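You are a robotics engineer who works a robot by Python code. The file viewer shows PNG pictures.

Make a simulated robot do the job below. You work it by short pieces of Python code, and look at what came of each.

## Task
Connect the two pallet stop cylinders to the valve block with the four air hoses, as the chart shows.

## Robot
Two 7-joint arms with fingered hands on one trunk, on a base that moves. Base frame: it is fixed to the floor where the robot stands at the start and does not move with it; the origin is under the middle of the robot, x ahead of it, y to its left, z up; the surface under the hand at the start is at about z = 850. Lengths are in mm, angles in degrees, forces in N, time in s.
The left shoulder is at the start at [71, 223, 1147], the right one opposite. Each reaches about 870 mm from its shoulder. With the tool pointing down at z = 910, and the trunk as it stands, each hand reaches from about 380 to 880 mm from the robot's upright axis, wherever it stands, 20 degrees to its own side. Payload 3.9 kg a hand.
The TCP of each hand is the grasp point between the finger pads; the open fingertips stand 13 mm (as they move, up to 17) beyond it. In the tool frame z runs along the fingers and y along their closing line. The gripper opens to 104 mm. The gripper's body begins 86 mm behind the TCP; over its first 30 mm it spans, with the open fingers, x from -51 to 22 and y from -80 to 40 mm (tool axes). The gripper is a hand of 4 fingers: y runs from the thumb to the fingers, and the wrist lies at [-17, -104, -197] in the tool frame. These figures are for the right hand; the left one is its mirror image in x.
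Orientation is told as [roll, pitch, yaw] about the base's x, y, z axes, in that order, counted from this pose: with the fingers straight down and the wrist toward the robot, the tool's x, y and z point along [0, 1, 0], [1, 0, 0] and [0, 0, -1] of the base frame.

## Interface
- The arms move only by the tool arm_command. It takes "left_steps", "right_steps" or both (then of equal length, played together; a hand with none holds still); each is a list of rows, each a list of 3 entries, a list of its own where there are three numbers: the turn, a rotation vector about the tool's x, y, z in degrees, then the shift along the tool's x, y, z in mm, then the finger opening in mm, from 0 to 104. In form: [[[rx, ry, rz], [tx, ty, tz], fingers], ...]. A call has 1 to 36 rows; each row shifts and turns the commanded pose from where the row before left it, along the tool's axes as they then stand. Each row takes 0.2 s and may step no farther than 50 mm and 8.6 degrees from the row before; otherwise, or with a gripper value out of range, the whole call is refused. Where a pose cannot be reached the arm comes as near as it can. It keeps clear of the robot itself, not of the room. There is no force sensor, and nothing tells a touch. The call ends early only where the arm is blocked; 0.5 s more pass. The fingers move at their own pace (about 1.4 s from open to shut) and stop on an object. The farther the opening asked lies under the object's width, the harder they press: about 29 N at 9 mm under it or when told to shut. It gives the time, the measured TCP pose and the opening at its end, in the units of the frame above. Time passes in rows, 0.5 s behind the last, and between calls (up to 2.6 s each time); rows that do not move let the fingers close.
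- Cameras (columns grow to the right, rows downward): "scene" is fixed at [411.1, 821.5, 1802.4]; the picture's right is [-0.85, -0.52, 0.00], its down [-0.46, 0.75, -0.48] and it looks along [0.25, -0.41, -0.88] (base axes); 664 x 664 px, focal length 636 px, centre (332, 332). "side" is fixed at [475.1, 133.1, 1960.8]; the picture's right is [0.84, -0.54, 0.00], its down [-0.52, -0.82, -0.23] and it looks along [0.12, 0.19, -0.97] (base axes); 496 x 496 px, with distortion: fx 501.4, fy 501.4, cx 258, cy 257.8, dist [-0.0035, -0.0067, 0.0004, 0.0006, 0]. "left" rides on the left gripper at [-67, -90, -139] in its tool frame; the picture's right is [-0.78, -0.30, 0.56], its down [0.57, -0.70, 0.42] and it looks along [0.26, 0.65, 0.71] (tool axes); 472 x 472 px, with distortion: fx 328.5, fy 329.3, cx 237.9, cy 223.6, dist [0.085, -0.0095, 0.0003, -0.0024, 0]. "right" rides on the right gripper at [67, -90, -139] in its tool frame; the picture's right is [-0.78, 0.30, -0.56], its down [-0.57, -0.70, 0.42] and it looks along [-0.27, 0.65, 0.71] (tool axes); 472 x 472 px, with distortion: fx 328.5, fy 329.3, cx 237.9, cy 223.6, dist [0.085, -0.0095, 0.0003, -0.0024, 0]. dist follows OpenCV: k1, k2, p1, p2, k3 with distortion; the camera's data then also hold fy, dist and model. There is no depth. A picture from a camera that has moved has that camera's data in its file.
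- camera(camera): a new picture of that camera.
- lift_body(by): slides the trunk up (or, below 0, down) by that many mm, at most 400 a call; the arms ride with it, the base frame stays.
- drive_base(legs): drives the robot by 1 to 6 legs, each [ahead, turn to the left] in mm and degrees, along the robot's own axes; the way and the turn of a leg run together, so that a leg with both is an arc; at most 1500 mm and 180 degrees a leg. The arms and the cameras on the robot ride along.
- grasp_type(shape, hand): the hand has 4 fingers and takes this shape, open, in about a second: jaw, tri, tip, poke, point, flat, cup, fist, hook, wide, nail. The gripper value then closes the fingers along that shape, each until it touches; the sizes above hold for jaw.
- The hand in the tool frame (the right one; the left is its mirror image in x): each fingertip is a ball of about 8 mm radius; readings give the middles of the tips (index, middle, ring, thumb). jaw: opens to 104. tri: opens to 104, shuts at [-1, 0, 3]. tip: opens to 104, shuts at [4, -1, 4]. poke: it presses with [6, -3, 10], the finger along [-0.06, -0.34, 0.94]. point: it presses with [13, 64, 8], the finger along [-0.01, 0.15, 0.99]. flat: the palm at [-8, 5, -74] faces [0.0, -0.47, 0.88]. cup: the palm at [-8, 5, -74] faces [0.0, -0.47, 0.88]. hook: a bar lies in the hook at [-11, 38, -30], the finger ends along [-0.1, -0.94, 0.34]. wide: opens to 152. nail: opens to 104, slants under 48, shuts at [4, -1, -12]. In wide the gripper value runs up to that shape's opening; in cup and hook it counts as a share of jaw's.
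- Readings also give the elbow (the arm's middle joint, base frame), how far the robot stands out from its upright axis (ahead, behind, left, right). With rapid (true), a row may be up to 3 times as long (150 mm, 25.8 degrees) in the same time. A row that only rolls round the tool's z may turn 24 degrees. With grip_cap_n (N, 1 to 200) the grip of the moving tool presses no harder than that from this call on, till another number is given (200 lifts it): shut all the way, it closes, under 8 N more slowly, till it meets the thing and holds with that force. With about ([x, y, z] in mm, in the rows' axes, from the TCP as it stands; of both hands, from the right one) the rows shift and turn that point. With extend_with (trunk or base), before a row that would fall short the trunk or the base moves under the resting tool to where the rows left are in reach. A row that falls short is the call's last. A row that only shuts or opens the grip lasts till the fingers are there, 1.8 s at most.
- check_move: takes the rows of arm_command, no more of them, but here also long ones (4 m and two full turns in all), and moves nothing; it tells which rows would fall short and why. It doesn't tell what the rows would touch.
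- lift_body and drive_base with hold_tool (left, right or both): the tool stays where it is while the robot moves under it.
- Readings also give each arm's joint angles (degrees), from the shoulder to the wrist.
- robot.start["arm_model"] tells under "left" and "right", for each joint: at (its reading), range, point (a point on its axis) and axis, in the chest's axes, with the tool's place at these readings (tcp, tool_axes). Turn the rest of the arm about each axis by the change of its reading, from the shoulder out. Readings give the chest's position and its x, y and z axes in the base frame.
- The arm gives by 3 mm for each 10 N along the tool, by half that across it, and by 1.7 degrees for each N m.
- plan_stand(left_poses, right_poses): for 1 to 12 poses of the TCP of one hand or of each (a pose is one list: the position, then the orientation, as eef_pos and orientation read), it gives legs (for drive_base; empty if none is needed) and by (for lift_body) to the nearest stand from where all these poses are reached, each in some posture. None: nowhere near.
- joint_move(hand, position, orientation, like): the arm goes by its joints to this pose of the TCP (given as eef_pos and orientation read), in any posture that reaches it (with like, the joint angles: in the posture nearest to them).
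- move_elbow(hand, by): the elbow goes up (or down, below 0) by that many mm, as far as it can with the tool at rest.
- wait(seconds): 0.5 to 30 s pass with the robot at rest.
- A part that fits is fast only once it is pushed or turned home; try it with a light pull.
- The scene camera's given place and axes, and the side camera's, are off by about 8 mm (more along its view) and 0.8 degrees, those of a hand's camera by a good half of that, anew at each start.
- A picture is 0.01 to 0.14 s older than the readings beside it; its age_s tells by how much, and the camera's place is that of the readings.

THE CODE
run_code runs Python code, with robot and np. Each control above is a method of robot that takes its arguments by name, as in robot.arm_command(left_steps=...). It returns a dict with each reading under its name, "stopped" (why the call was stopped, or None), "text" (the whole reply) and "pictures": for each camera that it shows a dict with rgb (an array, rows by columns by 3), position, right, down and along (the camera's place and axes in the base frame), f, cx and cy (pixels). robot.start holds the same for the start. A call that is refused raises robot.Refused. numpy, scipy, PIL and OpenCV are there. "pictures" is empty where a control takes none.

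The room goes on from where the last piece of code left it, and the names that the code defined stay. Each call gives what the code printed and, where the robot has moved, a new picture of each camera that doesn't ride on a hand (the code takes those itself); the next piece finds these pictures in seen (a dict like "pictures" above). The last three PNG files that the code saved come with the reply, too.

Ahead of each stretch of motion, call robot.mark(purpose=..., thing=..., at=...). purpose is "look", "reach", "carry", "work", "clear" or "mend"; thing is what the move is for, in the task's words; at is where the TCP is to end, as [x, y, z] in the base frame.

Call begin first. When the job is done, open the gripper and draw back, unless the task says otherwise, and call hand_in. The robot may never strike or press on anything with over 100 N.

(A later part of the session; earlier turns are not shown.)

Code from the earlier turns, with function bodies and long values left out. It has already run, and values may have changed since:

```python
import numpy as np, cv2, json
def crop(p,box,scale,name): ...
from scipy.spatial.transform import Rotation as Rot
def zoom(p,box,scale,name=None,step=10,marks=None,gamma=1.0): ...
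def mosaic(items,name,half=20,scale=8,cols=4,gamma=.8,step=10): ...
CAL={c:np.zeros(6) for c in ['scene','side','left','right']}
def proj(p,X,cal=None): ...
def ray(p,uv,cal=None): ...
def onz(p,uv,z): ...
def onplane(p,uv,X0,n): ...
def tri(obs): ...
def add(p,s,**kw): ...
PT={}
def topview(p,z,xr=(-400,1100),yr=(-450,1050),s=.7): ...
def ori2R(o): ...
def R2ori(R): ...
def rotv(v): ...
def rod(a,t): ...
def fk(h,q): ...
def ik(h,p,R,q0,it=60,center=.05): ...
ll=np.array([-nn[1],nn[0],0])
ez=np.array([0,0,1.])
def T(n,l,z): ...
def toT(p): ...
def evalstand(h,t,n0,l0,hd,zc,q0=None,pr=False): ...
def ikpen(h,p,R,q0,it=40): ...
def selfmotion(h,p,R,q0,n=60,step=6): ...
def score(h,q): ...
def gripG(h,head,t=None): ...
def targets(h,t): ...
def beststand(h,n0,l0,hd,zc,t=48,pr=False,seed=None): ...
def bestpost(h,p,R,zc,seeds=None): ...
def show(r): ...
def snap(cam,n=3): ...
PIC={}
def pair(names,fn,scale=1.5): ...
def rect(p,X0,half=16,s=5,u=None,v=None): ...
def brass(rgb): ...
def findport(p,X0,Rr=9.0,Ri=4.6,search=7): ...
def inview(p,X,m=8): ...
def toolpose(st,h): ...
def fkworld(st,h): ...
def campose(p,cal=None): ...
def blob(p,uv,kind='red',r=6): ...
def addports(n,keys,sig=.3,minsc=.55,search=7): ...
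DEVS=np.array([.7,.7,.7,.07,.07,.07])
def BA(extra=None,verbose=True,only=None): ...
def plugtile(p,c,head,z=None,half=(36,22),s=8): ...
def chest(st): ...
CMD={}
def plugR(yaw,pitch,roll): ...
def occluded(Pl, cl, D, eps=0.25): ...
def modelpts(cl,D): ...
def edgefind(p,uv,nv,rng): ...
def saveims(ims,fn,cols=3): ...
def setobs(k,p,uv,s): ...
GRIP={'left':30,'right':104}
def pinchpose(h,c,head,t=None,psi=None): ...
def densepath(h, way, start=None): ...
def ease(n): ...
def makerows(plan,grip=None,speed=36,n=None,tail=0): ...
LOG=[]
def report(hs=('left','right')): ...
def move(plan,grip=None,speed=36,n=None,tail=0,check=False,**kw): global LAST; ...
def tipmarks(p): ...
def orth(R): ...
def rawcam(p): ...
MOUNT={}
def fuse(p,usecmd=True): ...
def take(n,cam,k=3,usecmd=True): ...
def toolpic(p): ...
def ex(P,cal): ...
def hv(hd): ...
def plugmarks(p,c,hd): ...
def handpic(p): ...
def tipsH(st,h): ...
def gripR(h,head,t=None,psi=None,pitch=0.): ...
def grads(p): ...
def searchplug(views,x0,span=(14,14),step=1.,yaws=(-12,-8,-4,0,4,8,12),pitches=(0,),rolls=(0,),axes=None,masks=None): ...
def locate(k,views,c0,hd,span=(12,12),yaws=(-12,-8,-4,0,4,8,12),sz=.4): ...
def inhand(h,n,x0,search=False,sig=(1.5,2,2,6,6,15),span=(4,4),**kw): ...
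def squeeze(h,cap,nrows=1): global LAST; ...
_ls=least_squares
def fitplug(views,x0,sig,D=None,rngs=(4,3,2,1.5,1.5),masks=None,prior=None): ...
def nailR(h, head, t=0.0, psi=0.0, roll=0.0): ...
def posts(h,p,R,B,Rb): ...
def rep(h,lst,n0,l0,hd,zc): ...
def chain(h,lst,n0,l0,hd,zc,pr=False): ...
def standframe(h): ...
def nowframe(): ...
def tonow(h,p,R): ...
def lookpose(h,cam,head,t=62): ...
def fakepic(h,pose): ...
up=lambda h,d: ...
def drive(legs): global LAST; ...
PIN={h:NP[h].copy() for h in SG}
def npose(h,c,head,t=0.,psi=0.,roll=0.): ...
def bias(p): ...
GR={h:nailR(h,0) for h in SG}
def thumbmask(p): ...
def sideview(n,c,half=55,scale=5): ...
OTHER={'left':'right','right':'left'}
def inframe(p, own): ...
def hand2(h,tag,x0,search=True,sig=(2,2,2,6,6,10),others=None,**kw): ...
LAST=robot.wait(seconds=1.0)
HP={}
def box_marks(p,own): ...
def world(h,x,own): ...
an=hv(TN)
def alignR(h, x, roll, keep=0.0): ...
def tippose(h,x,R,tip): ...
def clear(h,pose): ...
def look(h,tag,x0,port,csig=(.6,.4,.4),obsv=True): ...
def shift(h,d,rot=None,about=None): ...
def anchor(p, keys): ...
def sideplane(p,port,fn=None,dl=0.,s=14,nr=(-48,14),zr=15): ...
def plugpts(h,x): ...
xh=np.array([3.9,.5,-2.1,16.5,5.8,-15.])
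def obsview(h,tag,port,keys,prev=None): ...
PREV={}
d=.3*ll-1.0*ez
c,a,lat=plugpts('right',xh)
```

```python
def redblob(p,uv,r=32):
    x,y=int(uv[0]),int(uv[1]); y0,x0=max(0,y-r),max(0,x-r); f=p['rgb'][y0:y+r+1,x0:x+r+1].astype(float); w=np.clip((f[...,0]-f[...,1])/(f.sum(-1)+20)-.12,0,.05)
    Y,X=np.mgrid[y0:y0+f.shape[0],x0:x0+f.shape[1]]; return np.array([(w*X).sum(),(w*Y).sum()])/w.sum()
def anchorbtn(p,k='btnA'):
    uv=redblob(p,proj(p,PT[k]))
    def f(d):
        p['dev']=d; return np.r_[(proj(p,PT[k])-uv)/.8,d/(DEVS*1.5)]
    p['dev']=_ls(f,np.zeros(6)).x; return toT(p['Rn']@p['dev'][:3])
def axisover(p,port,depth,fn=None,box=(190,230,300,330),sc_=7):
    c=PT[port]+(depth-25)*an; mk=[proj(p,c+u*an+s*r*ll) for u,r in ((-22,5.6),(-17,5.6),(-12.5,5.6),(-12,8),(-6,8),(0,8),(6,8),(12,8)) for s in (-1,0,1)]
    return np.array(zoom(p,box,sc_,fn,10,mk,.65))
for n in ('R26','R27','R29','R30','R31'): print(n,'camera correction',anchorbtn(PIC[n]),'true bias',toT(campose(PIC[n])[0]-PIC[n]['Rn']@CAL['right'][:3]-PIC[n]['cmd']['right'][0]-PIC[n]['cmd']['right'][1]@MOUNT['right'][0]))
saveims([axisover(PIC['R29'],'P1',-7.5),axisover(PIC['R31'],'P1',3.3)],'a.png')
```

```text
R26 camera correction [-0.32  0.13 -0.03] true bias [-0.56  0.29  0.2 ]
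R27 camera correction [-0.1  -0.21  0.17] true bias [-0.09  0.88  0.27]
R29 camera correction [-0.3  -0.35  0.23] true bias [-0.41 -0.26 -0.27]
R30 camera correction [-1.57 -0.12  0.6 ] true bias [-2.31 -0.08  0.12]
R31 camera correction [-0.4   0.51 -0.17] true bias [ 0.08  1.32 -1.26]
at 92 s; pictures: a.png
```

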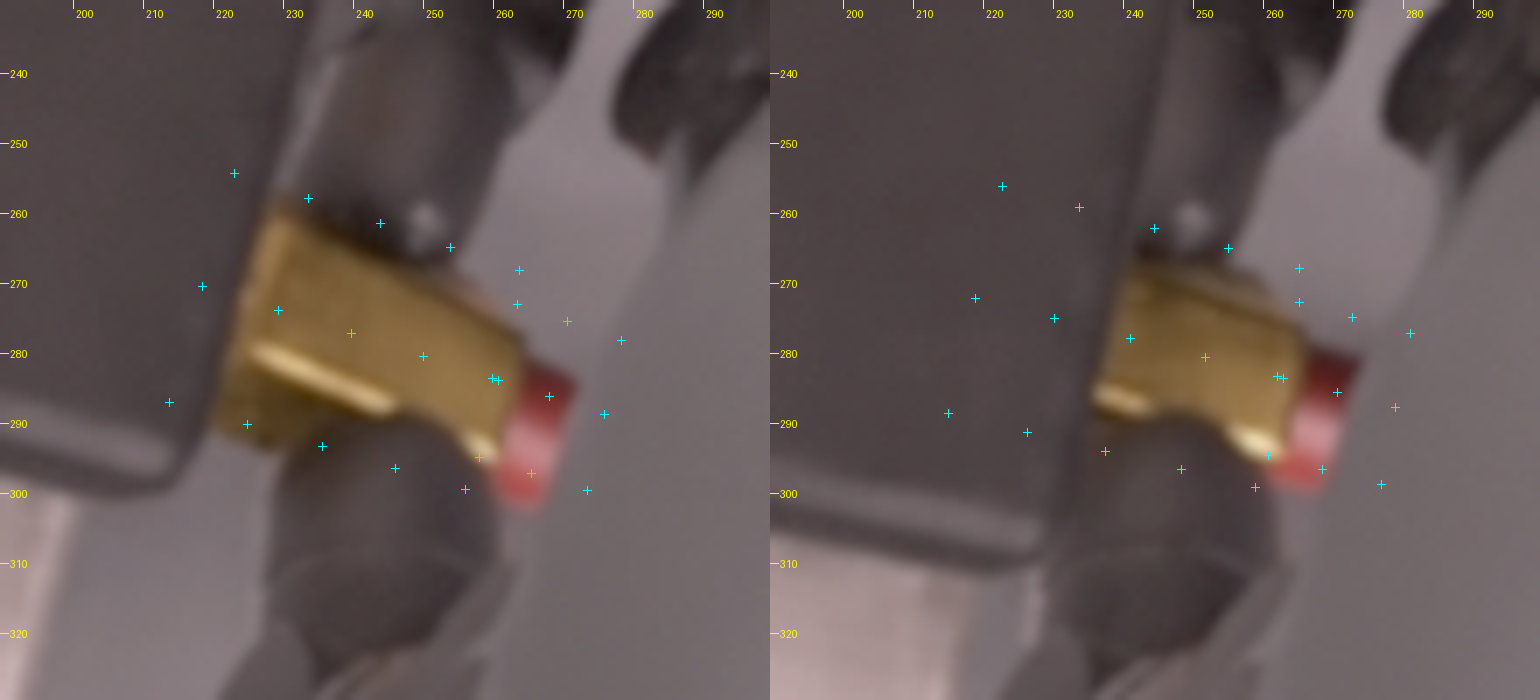

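```python
import inspect
print(HP, PIN, GR)
report()
print({h:(toT(CMD[h][0])) for h in CMD})
print(LAST.keys())
```

```text
{'idxDIP': array([ 12.8 , -25.94,   3.85]), 'idxPIP': array([ 15.28, -42.2 ,  23.1 ]), 'midPIP': array([ -8.97, -28.64,  16.04]), 'thIP': array([-0.35, 35.59,  5.17]), 'thMCP': array([ 7.1 , 47.47, 38.13]), 'idxMCPfront': array([ 20.61, -15.18,  71.08]), 'thBase': array([15.15, 21.67, 79.11]), 'web': array([ 9.98, 20.23, 88.45]), 'stemtip': array([25.23,  8.64,  2.03])} {'left': array([ -4.,  -1., -12.]), 'right': array([  4.,  -1., -12.])} {'left': array([[-1.,  0.,  0.],
       [ 0.,  1.,  0.],
       [ 0.,  0., -1.]]), 'right': array([[ 1.,  0.,  0.],
       [ 0., -1.,  0.],
       [ 0.,  0., -1.]])}
left pinch [702.7  625.68 954.88] err [-0.78  0.72 -0.61] [0.27 0.25 0.17] w 40.5 tips [-9.1, 27.0, 3.6] [0.1, -29.5, 2.2] q [ 35.  14. -62.  64. -30.  25.   2.]
right pinch [828.65 323.21 897.91] err [-1.03  0.76 -1.73] [-0.32  0.43 -0.17] w 9.9 tips [8.2, 10.9, -12.0] [0.5, -14.4, -14.1] q [ 30.  27.   5.  55.  10. -94. 116.]
t 92.5 stopped None
{'left': array([715.23, 620.32, 954.31]), 'right': array([827.33, 327.24, 888.13])}
dict_keys(['stopped', 'text', 'time_s', 'left_eef_pos', 'left_orientation', 'left_gripper_width', 'left_shape', 'left_fingertips', 'left_joint angles', 'left_elbow', 'right_eef_pos', 'right_orientation', 'right_gripper_width', 'right_shape', 'right_fingertips', 'right_joint angles', 'right_elbow', "right joints allow a turn about the tool's z of", 'trunk travel left (down, up)', 'robot x, y, heading', 'stands out', 'chest position', 'chest axes', 'pictures'])
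at 92 s; pictures: none, as the robot has not moved
```

```python
obsview('right','c0','P1',['RU','RD'],prev=False)
```

```text
anchor Lc0 [('RU', 0.97, [-0.01, -0.0])] [-0.69 -0.06  0.2   0.01 -0.04  0.01]
tips [[4.2, -11.9, 0.0], [-3.5, 13.4, 2.1]] bias [-1.57  1.2  -1.11] chest tilt [-0.0003, -0.0001]
n-30: z -4.30 w 6.8 | n-28: z -2.93 w 4.9 | n-26: z -3.50 w 8.6 | n-24: z -4.41 w 9.1 | n-22: z -6.20 w 5.3 | n-20: z -6.90 w 4.1 | n-18: z -7.09 w 3.7 | n-16: z -7.09 w 3.7 | n-14: z -6.79 w 4.3 | n-12: z -6.20 w 5.5 | n-10: z -5.55 w 6.8 | n-8: z -4.82 w 8.1 | n-6: z -3.90 w 8.2 | n-4: z -2.53 w 8.6 | n-2: z -2.07 w 8.9 | n+0: z -1.66 w 12.1 |
at 92 s; pictures: a.png, b.png, c.png
```

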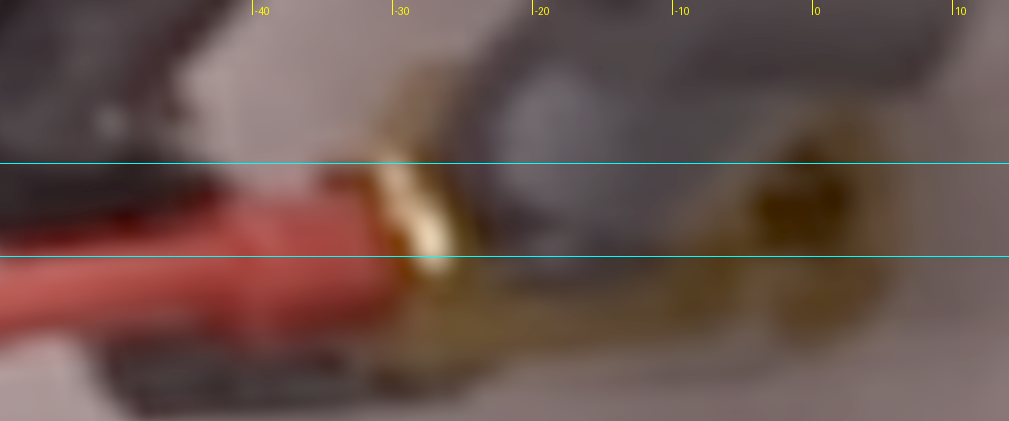

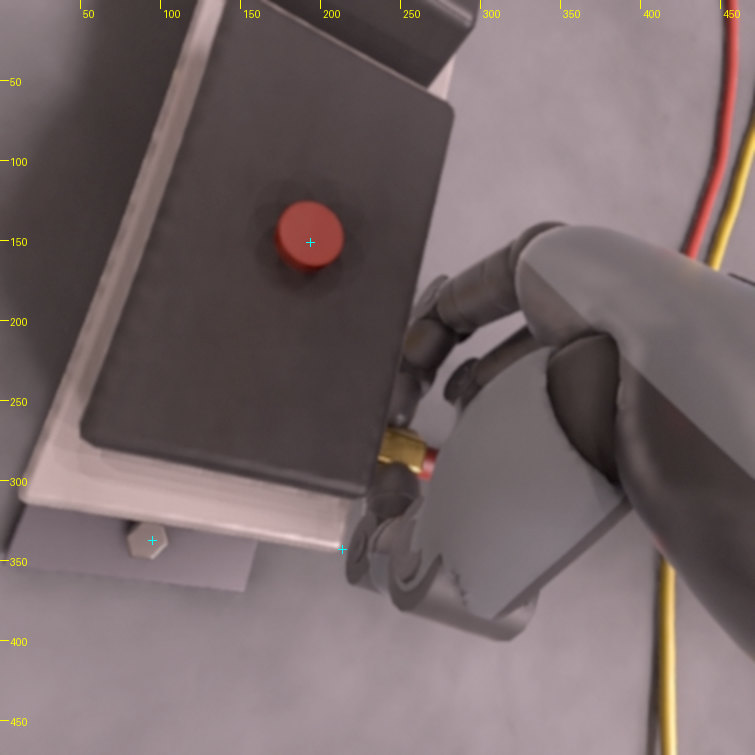

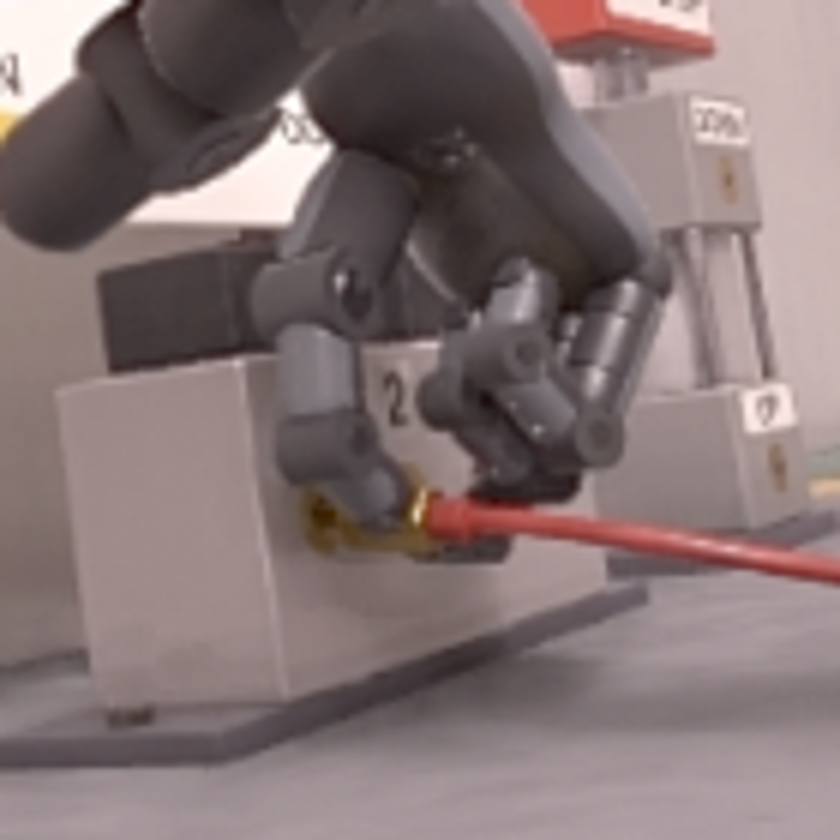

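```python
robot.mark(purpose='work',thing='red hose plug into valve port 1',at=list(CMD['right'][0]+10*an+2.6*ez-ll))
p1=shift('right',2.6*ez-1.0*ll+0.5*an)
p2=(p1[0]+4*an,p1[1])
move({'right':[p1,p2]},n=3)
obsview('right','c1','P1',['RU','RD'],prev=True)
```

```text
right pinch [831.37 321.77 901.49] err [-2.79  0.37 -0.73] [-0.02  0.37 -0.26] w 9.9 tips [8.2, 10.9, -12.0] [0.5, -14.4, -14.1] q [ 31.  28.   5.  54.  10. -94. 116.]
t 93.3 stopped None
anchor Lc1 [('RU', 0.96, [-0.01, -0.0])] [-0.71 -0.03  0.2   0.   -0.05  0.01]
tips [[4.2, -11.9, 0.0], [-3.5, 13.4, 2.1]] bias [-2.66  0.91 -0.69] chest tilt [-0.0003, -0.0002]
n-30: z 1.19 w 12.0 | n-28: z -0.03 w 6.5 | n-26: z -1.81 w 6.3 | n-24: z -1.32 w 6.4 | n-22: z -2.14 w 12.7 | n-20: z -3.66 w 9.7 | n-18: z -4.78 w 6.1 | n-16: z -5.04 w 5.9 | n-14: z -5.24 w 5.9 | n-12: z -5.15 w 6.0 | n-10: z -4.82 w 6.3 | n-8: z -4.09 w 7.3 | n-6: z -3.17 w 9.0 | n-4: z -2.23 w 11.1 | n-2: z -1.94 w 11.1 | n+0: z -1.22 w 9.1 |
at 93 s; pictures: scene, side, a.png, b.png, c.png
```

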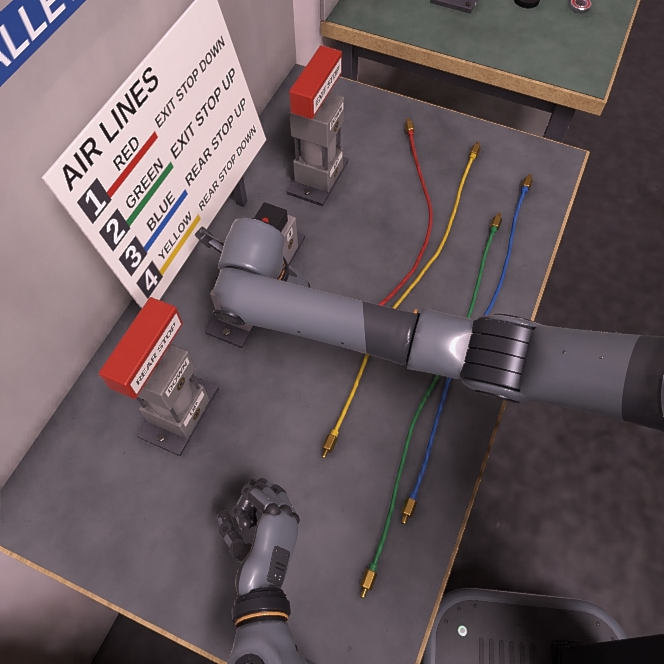

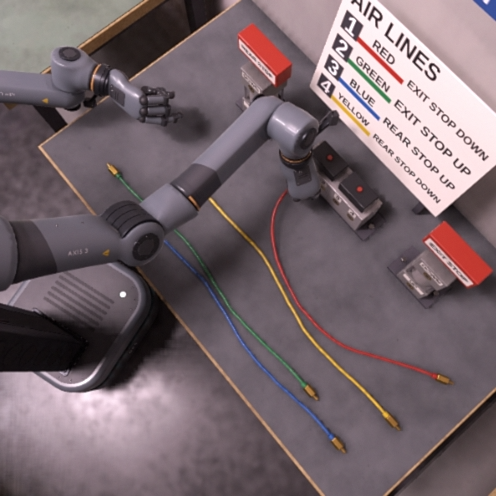

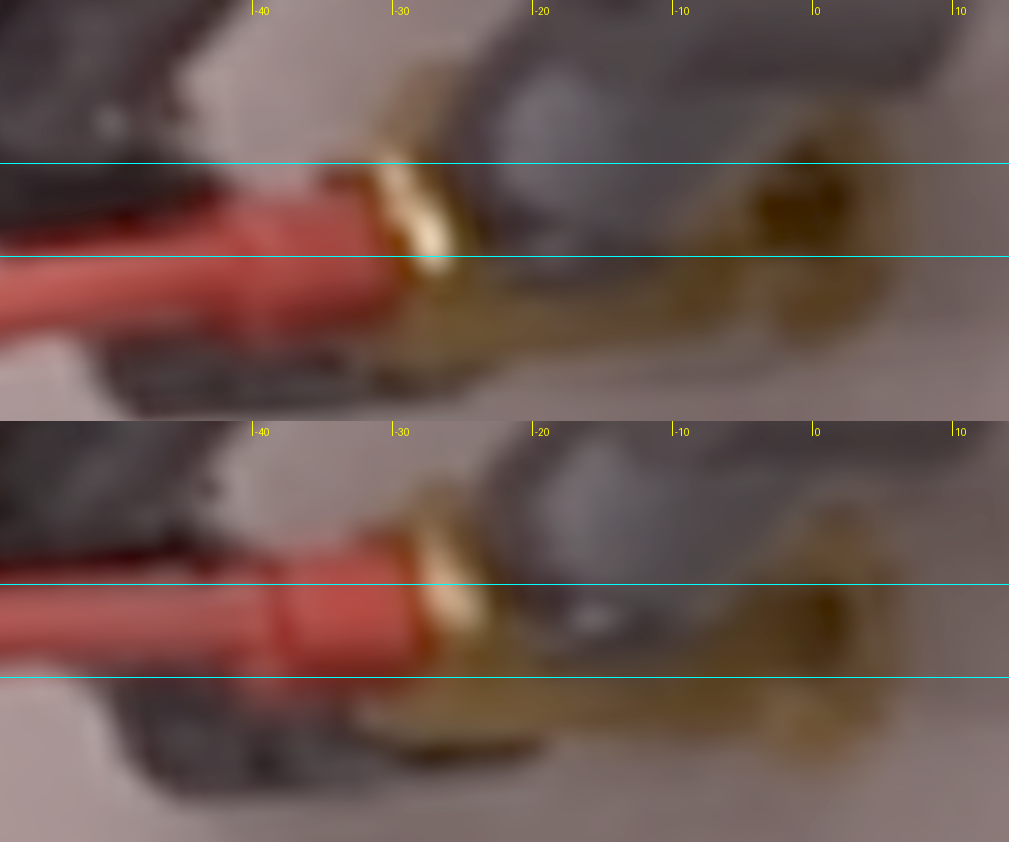

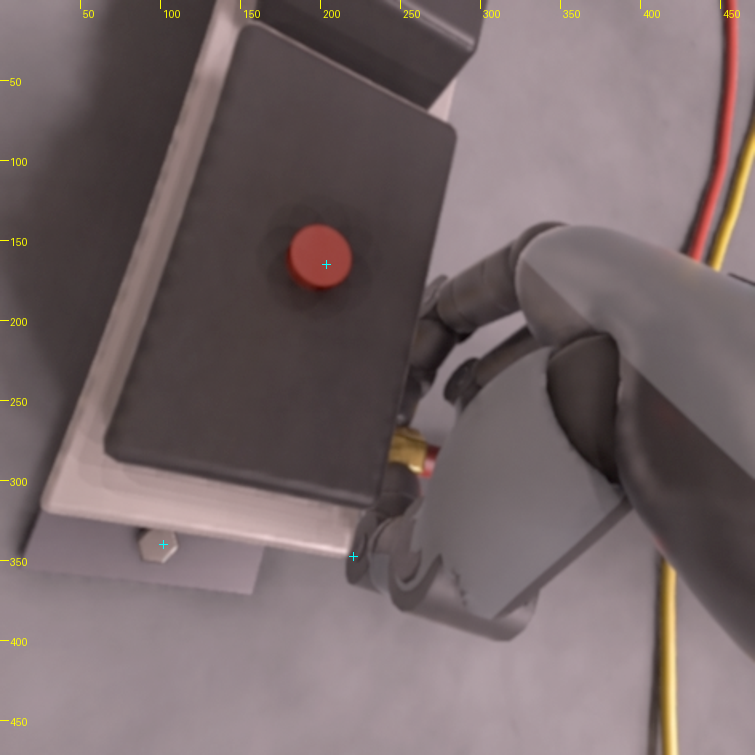

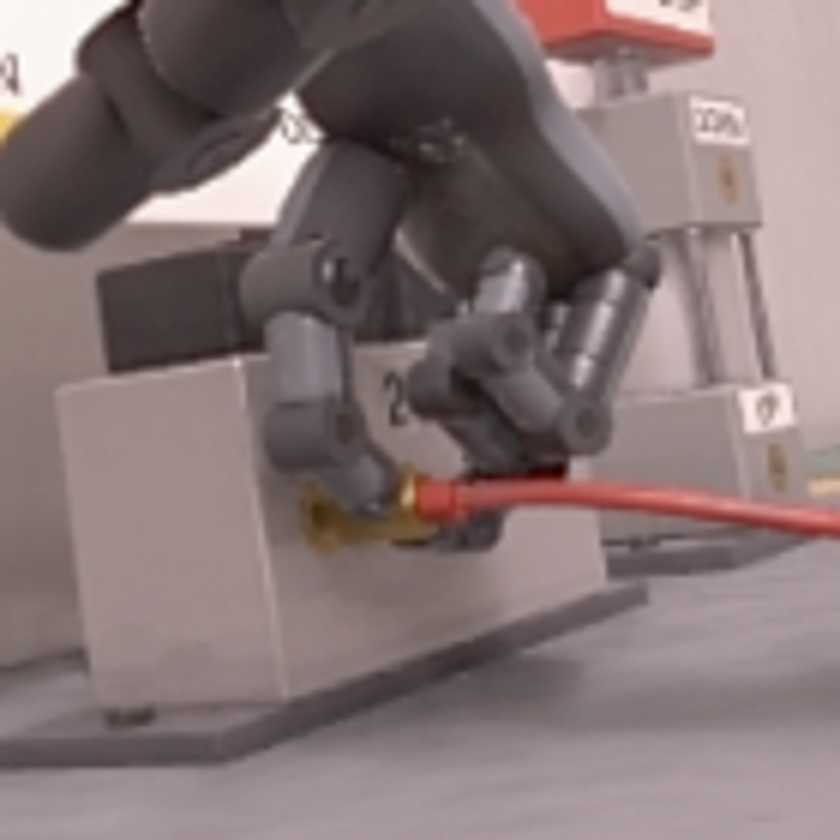

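```python
move({'right':[shift('right',5.5*an-0.5*ez)]},n=3)
obsview('right','c2','P1',['RU','RD'],prev=True)
```

```text
right pinch [834.3  321.01 901.7 ] err [-5.37 -0.45 -0.03] [-0.22  0.41 -0.26] w 9.8 tips [8.2, 10.9, -12.0] [-0.6, -14.5, -14.1] q [ 32.  28.   5.  52.  10. -93. 116.]
t 94.3 stopped None
anchor Lc2 [('RU', 0.96, [-0.02, -0.01])] [-0.77 -0.73  0.39  0.05 -0.05 -0.  ]
tips [[4.2, -11.9, 0.0], [-4.6, 13.5, 2.1]] bias [-6.19  0.22  0.82] chest tilt [-0.0015, -0.0004]
n-30: z 1.75 w 12.1 | n-28: z 1.84 w 11.5 | n-26: z -2.82 w 4.9 | n-24: z -1.28 w 7.4 | n-22: z 0.28 w 10.5 | n-20: z -2.49 w 12.0 | n-18: z -3.93 w 9.0 | n-16: z -4.59 w 7.1 | n-14: z -4.86 w 6.1 | n-12: z -4.86 w 5.4 | n-10: z -4.72 w 5.8 | n-8: z -4.57 w 5.9 | n-6: z -3.83 w 7.7 | n-4: z -3.21 w 9.8 | n-2: z -2.67 w 12.4 | n+0: z -2.14 w 11.9 |
at 94 s; pictures: scene, side, a.png, b.png, c.png
```

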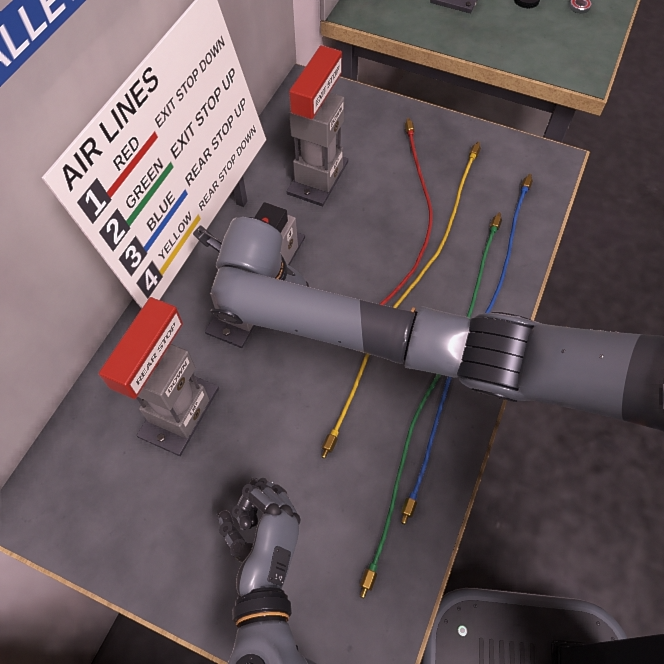

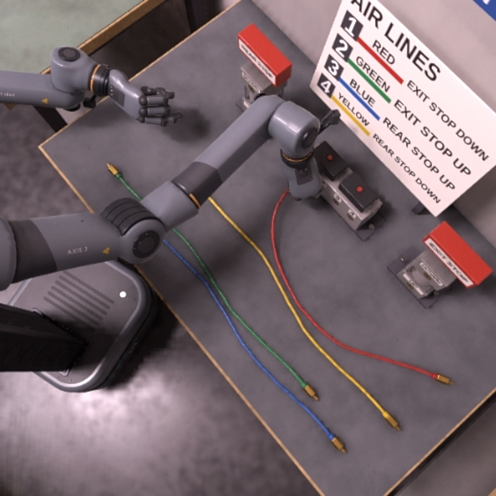

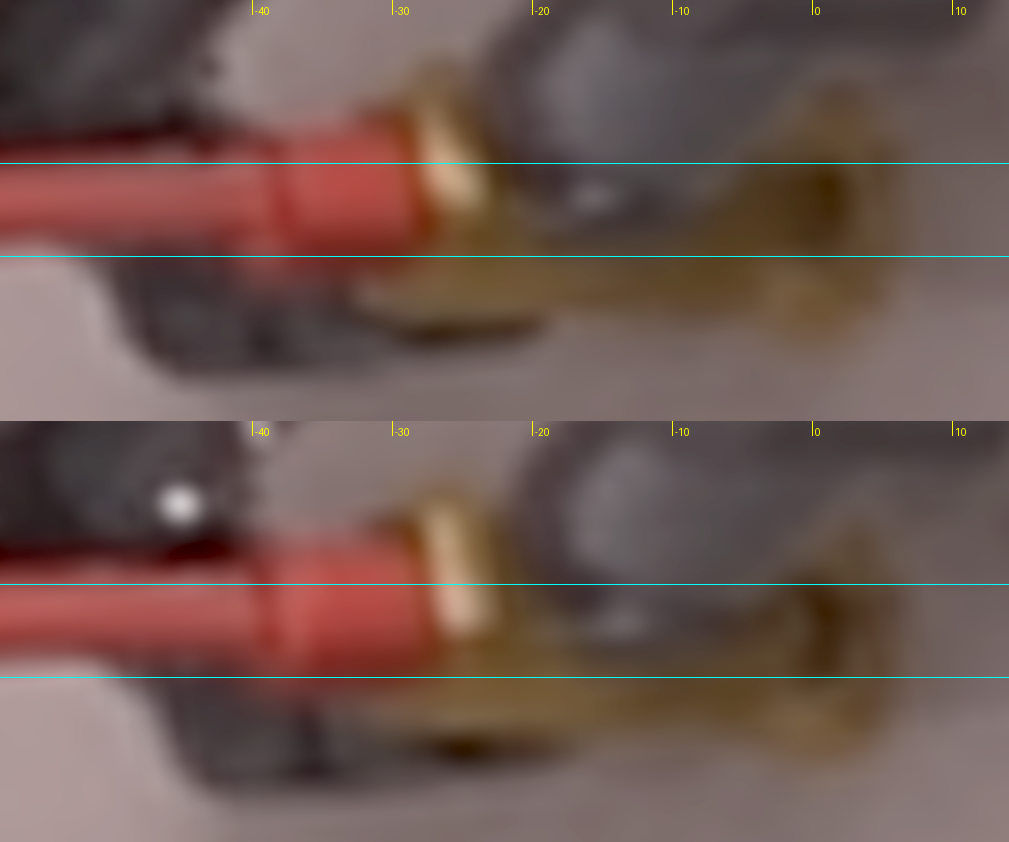

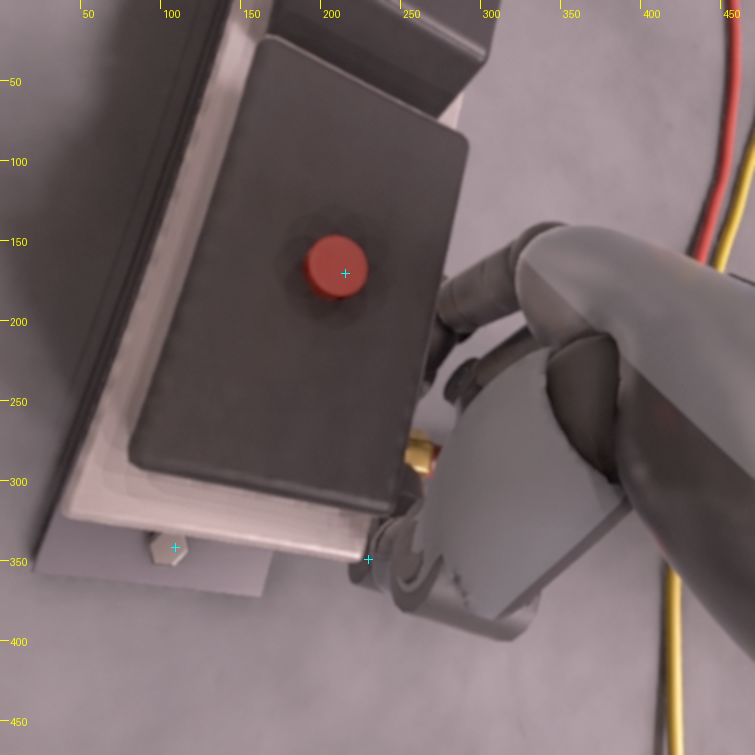

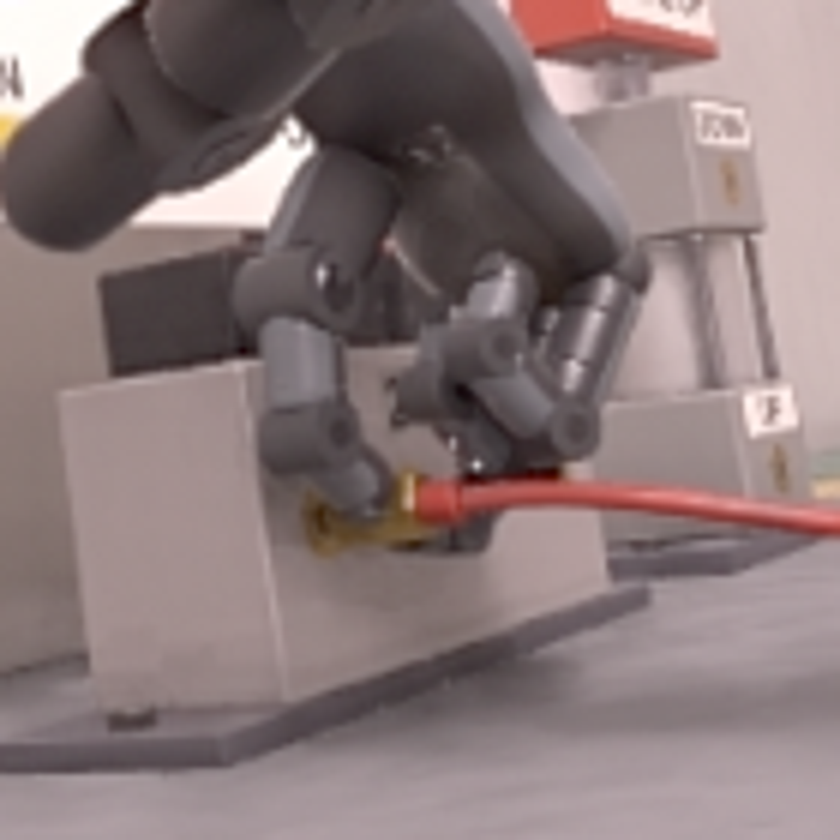

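```python
ims=[]
for t,d in (('Rc0',3.3),('Rc1',6.0),('Rc2',6.5)):
    p=PIC[t]; print(anchorbtn(p)); ims.append(axisover(p,'P1',d,box=(215,250,295,315),sc_=8))
    print(t,p['dev'])
saveims(ims,'a.png')
print(clear('right',toolpose(LAST,'right')))
print(LAST['text'])
zoom(PIC['Rc2'],(190,130,330,400),4,'b.png',20,None,.6)
```

```text
[-0.4   0.51 -0.16]
Rc0 [ 0.19  0.62  0.17 -0.01  0.   -0.  ]
[-1.37  0.41  0.09]
Rc1 [ 1.18  0.76  0.29 -0.01  0.02  0.  ]
[-1.73  0.21  0.3 ]
Rc2 [ 1.62  0.65  0.26 -0.01  0.03  0.  ]
{'idxDIP': [838.0, 293.0, 895.0], 'idxPIP': [833.0, 271.0, 907.0], 'midPIP': [815.0, 293.0, 905.0], 'thIP': [843.0, 350.0, 920.0], 'thMCP': [849.0, 346.0, 956.0], 'idxMCPfront': [839.0, 275.0, 961.0], 'thBase': [843.0, 306.0, 983.0], 'chart gap': 45.2, 'cam': [907.0, 334.0, 1068.0], 'wrist': [817.0, 350.0, 1112.0]}
time_s: 94.3
left_eef_pos: [625.0, 710.9, 955.1]
left_orientation: [64.8, -15.7, -97.7]
left_gripper_width: 40.5
left_shape: tip
left_fingertips: [[-9.1, 27.0, 3.6], [12.4, -3.7, -45.9], [29.4, -6.9, -53.7], [0.1, -29.5, 2.2]]
left_joint angles: [34.9, 14.5, -62.4, 63.7, -30.5, 25.2, 2.3]
left_elbow: [156.8, 975.8, 1100.2]
right_eef_pos: [780.5, 434.9, 890.2]
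right_orientation: [1.3, 23.2, -100.5]
right_gripper_width: 9.8
right_shape: nail
right_fingertips: [[8.2, 10.9, -12.0], [-11.4, -2.3, -56.4], [-29.9, -4.7, -63.9], [-0.6, -14.5, -14.1]]
right_joint angles: [32.2, 27.9, 4.9, 51.9, 10.5, -93.4, 115.6]
right_elbow: [417.8, 440.5, 1135.3]
right joints allow a turn about the tool's z of: [20.0, -110.0]
trunk travel left (down, up): [-780.0, 160.0]
robot x, y, heading: [34.9, 637.3, 26.2]
stands out: [672.0, 237.0, 329.0, 574.0]
chest position: [34.0, 635.5, 1327.9]
chest axes: [[0.8984, 0.4391, 0.0015], [-0.4391, 0.8984, -0.0003], [-0.0015, -0.0004, 1.0]]
at 94 s; pictures: a.png, b.png
```

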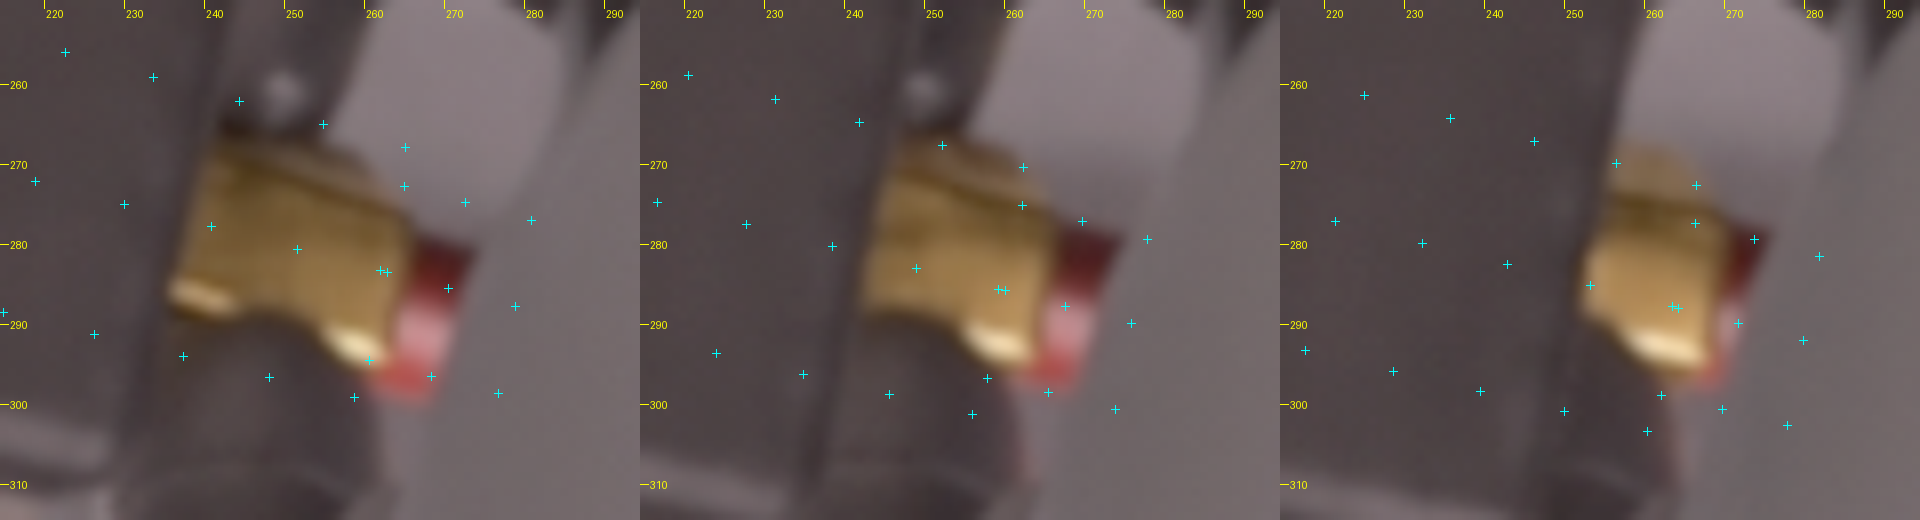

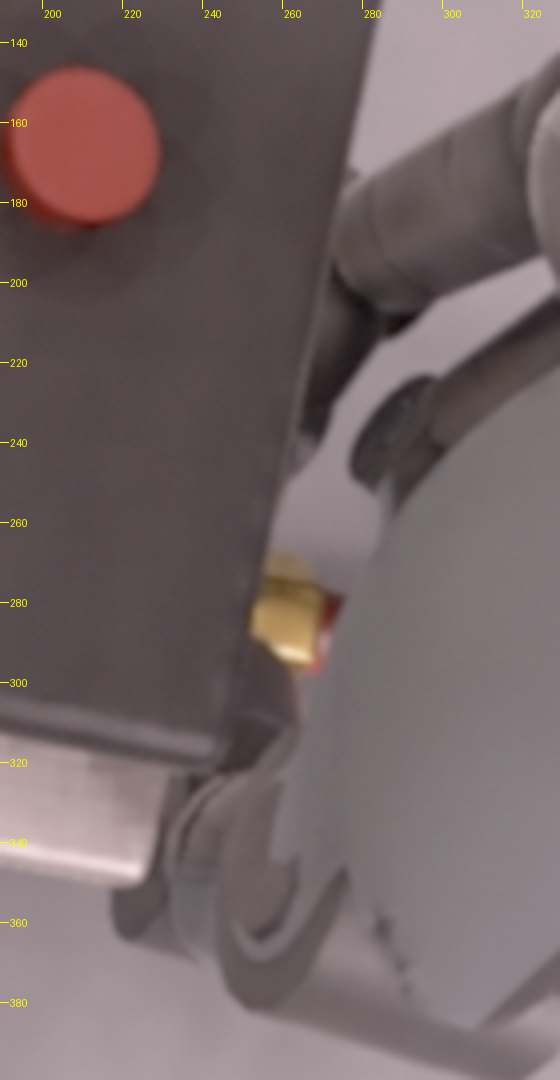

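```python
print(toT(PT['VFL']),toT(PT['VFR']))
```

```text
[852.85 348.91 941.72] [853.45 159.47 941.43]
at 94 s; pictures: none, as the robot has not moved
```

```python
def rawrows(h,steps,**kw):
    # steps: list of (pose, grip), one row each
    global LAST
    p,R=CMD[h]; rr=[]
    for (p2,R2),g in steps:
        rr.append([np.degrees(Rot.from_matrix(R.T@R2).as_rotvec()).tolist(),(R.T@(p2-p)).tolist(),float(g)]); p,R=p2,R2
    LAST=robot.arm_command(**{h+'_steps':rr},**kw); CMD[h]=(p,R); GRIP[h]=rr[-1][2]
    LOG.append(({k:(CMD[k][0].copy(),CMD[k][1].copy()) for k in CMD},{k:v for k,v in LAST.items() if k!='pictures'})); report([h])
    if LAST['stopped'] or 'short' in LAST['text']: print(LAST['text'])
p0,R0=CMD['right']
tgt=p0-15.3*an-0.8*ez+0.3*ll
robot.mark(purpose='mend',thing='grip on the red hose plug in valve port 1',at=list(tgt))
rawrows('right',[((p0-4.5*an,R0),0),((p0-4.5*an,R0),18),((p0-9*an-.5*ez,R0),18),((tgt,R0),18),((tgt,R0),18),((tgt,R0),0)],grip_cap_n=5)
obsview('right','c3','P1',['RU','RD'],prev=True)
p=PIC['Rc3']; print(anchorbtn(p)); axisover(p,'P1',6.5,'b.png',box=(190,230,300,330),sc_=8)
```

```text
right pinch [815.77 321.78 899.41] err [0.51 0.58 0.67] [ 21.48  15.7  -99.15] w 10.9 tips [8.4, 12.6, -11.0] [0.1, -14.6, -13.4] q [ 29.  27.   6.  58.  10. -95. 116.]
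t 97.1 stopped None
Traceback (most recent call last):
  File "code73", line 14, in <module>
    obsview('right','c3','P1',['RU','RD'],prev=True)
    ~~~~~~~^^^^^^^^^^^^^^^^^^^^^^^^^^^^^^^^^^^^^^^^^
  File "code62", line 9, in obsview
    own=take(h[0].upper()+tag,h); p=take(OTHER[h][0].upper()+tag,OTHER[h],4); anchor(p,keys)
                                                                              ~~~~~~^^^^^^^^
  File "code59", line 11, in anchor
    p['dev']=_ls(f,np.zeros(6)).x; print('anchor',p['name'],[(k,round(float(s_),2),(proj(p,PT[k])-uv).round(2).tolist()) for k,uv,s_ in ob],p['dev'])
             ~~~^^^^^^^^^^^^^^^
  File "code59", line 10, in f
    p['dev']=d; return np.r_[np.concatenate([(proj(p,PT[k])-uv)/(.1 if k==keys[0] else .4) for k,uv,s_ in ob]),d/DEVS]
                             ~~~~~~~~~~~~~~^^^^^^^^^^^^^^^^^^^^^^^^^^^^^^^^^^^^^^^^^^^^^^^^^^^^^^^^^^^^^^^^^^^
ValueError: need at least one array to concatenate
at 97 s; pictures: scene, side
```

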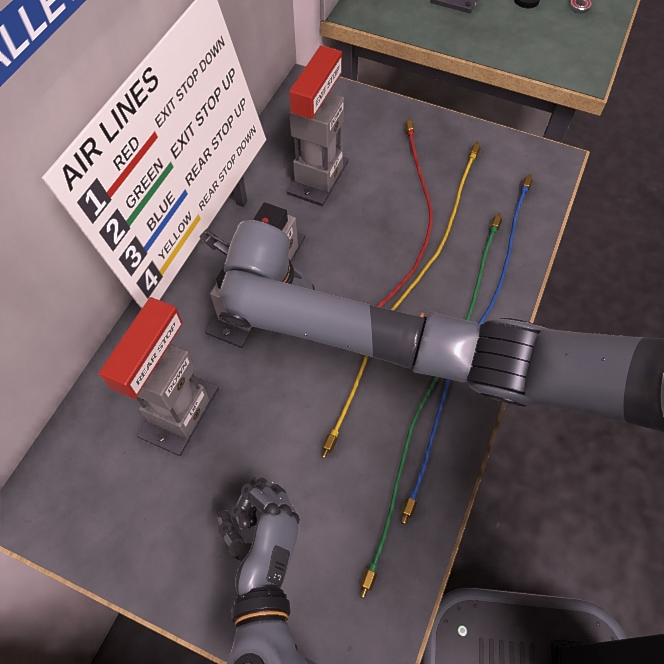

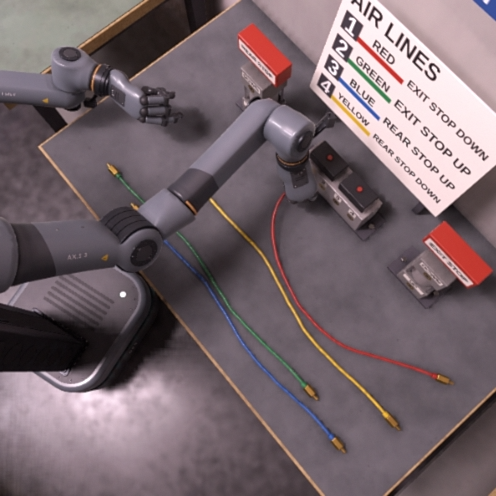

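```python
R0=np.array([[0,1,0],[1,0,0],[0,0,-1.]]).T
report()
obsview('right','c3','P1',['RU','RD'],prev=True)
p=PIC['Rc3']; print(anchorbtn(p)); _=axisover(p,'P1',6.5,'b.png',box=(190,230,300,330),sc_=8)
```

```text
left pinch [702.93 625.15 955.38] err [-0.55  0.18 -0.11] [0.27 0.25 0.17] w 40.5 tips [-9.1, 27.0, 3.6] [0.1, -29.5, 2.2] q [ 35.  14. -62.  64. -30.  25.   2.]
right pinch [824.84 322.28 901.61] err [0.51 0.58 0.67] [-0.15  0.21 -0.24] w 10.9 tips [8.4, 12.6, -11.0] [0.1, -14.6, -13.4] q [ 29.  27.   6.  58.  10. -95. 116.]
t 97.1 stopped None
anchor Lc3 [('RU', 0.96, [-0.01, -0.0])] [-0.3  -0.06  0.1   0.01 -0.02  0.  ]
tips [[4.4, -13.6, -1.0], [-3.9, 13.6, 1.4]] bias [-0.07  1.25  0.12] chest tilt [0.0003, -0.0002]
n-30: z -1.50 w 8.8 | n-28: z -2.97 w 9.3 | n-26: z -3.38 w 9.5 | n-24: z -5.32 w 6.3 | n-22: z -5.59 w 5.8 | n-20: z -5.53 w 5.9 | n-18: z -5.33 w 6.3 | n-16: z -5.10 w 6.8 | n-14: z -4.03 w 8.8 | n-12: z -3.38 w 9.7 | n-10: z -2.43 w 11.0 | n-8: z -1.53 w 12.5 | n-6: z -0.63 w 13.3 | n-4: z -0.34 w 13.8 | n-2: z -0.43 w 10.1 | n+0: z -0.82 w 5.9 | 
[-0.2  -0.15  0.08]
at 97 s; pictures: a.png, c.png, b.png
```

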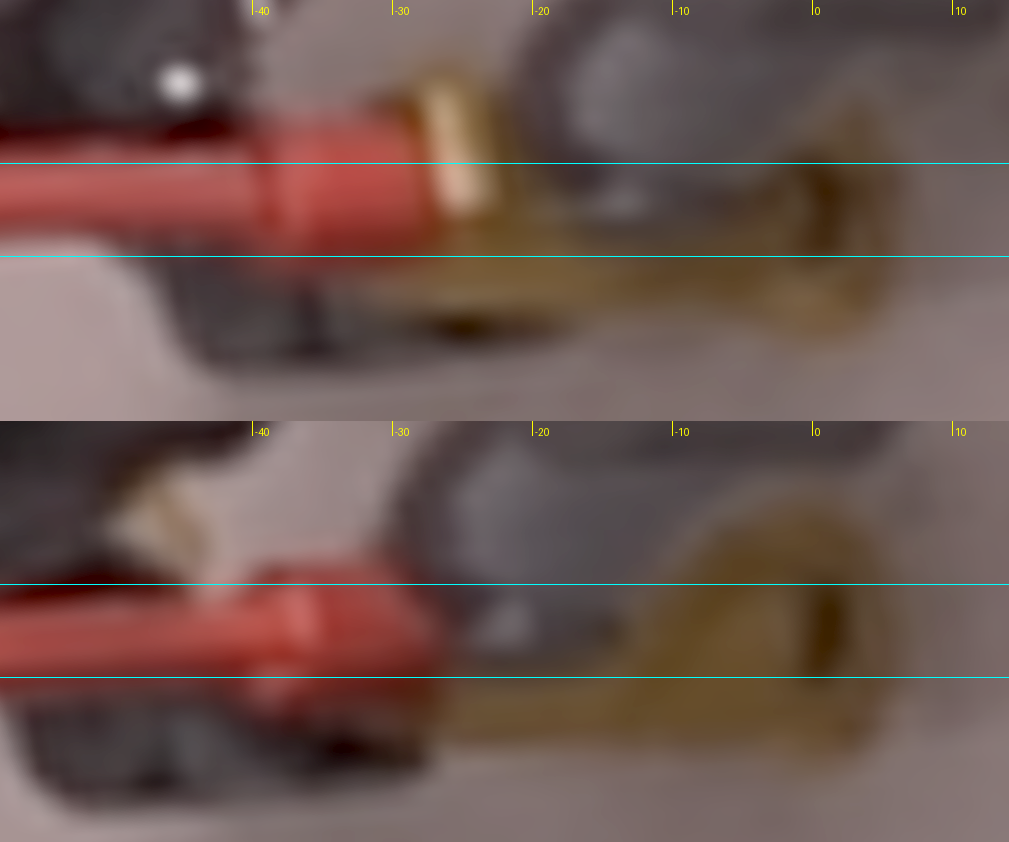

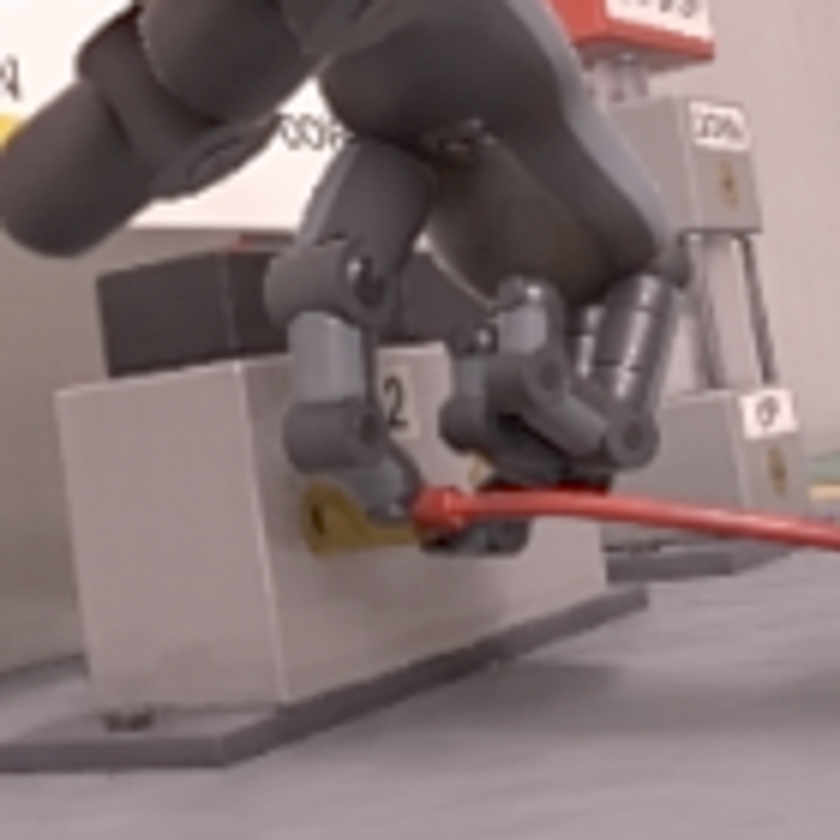

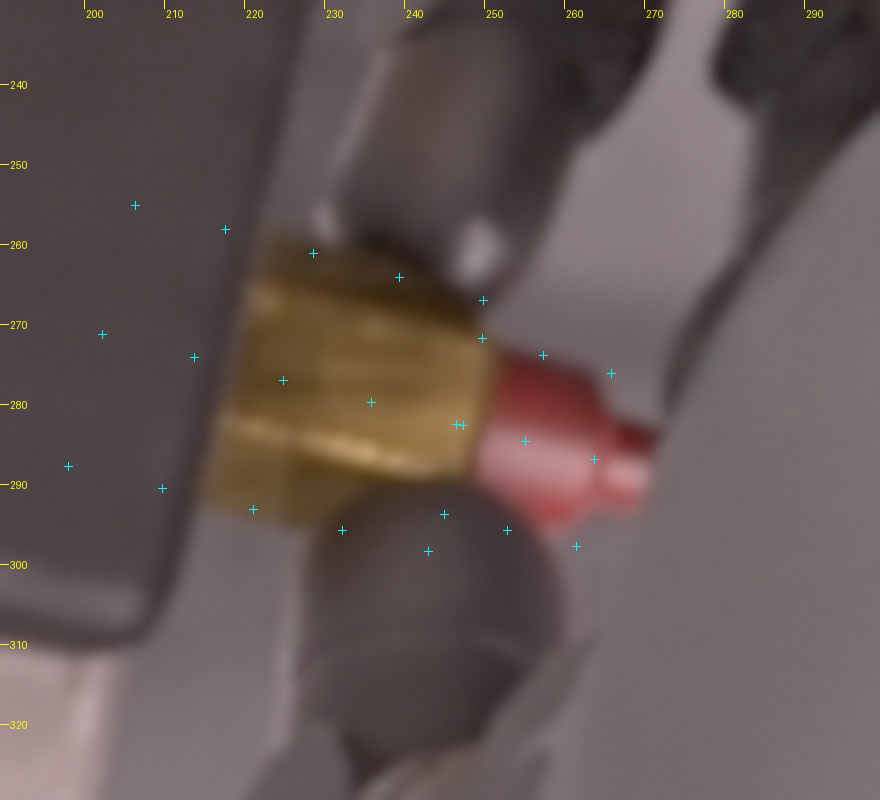

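```python
robot.mark(purpose='work',thing='red hose plug into valve port 1',at=list(CMD['right'][0]+7*an))
squeeze('right',26)
p=take('Rc4','right'); print(anchorbtn(p)); i1=axisover(p,'P1',6.5,box=(190,230,300,330),sc_=6)
if LAST['right_gripper_width']>6.5:
    move({'right':[shift('right',7*an-.3*ll)]},n=3)
    obsview('right','c5','P1',['RU','RD'],prev=True)
    p=PIC['Rc5']; print(anchorbtn(p)); saveims([i1,axisover(p,'P1',6.5,box=(190,230,300,330),sc_=6)],'b.png')
else: saveims([i1],'b.png')
```

```text
right pinch [824.66 320.67 900.19] err [ 0.3  -1.01 -0.73] [-0.02  0.37 -0.16] w 10.0 tips [8.1, 12.1, -12.5] [-1.6, -13.7, -13.2] q [ 29.  27.   6.  58.  10. -95. 116.]
t 97.8 stopped None
[ 0.33  0.23 -0.12]
right pinch [827.44 319.66 900.48] err [-3.91 -1.71 -0.43] [-0.    0.46 -0.52] w 9.1 tips [8.1, 12.1, -12.5] [-1.8, -12.3, -14.5] q [ 30.  27.   6.  55.  10. -95. 116.]
t 98.7 stopped None
anchor Lc5 [('RU', 0.96, [-0.0, -0.01])] [-0.22 -0.42  0.16  0.03 -0.02 -0.  ]
tips [[4.1, -13.1, 0.5], [-5.8, 11.3, 2.5]] bias [-4.4  -0.26 -0.66] chest tilt [-0.0012, -0.0004]
n-30: z -2.99 w 9.6 | n-28: z -5.53 w 6.4 | n-26: z -5.93 w 6.0 | n-24: z -5.90 w 5.7 | n-22: z -5.67 w 5.9 | n-20: z -5.44 w 6.1 | n-18: z -4.75 w 7.4 | n-16: z -4.21 w 7.7 | n-14: z -3.36 w 9.3 | n-12: z -2.34 w 10.9 | n-10: z -1.49 w 12.1 | n-8: z -0.80 w 13.0 | n-6: z -0.38 w 13.0 | n-4: z -0.29 w 13.6 | n-2: z 1.77 w 9.8 | n+0: z 1.54 w 8.7 | 
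[-2.84  0.33  0.21]
at 99 s; pictures: scene, side, a.png, c.png, b.png
```

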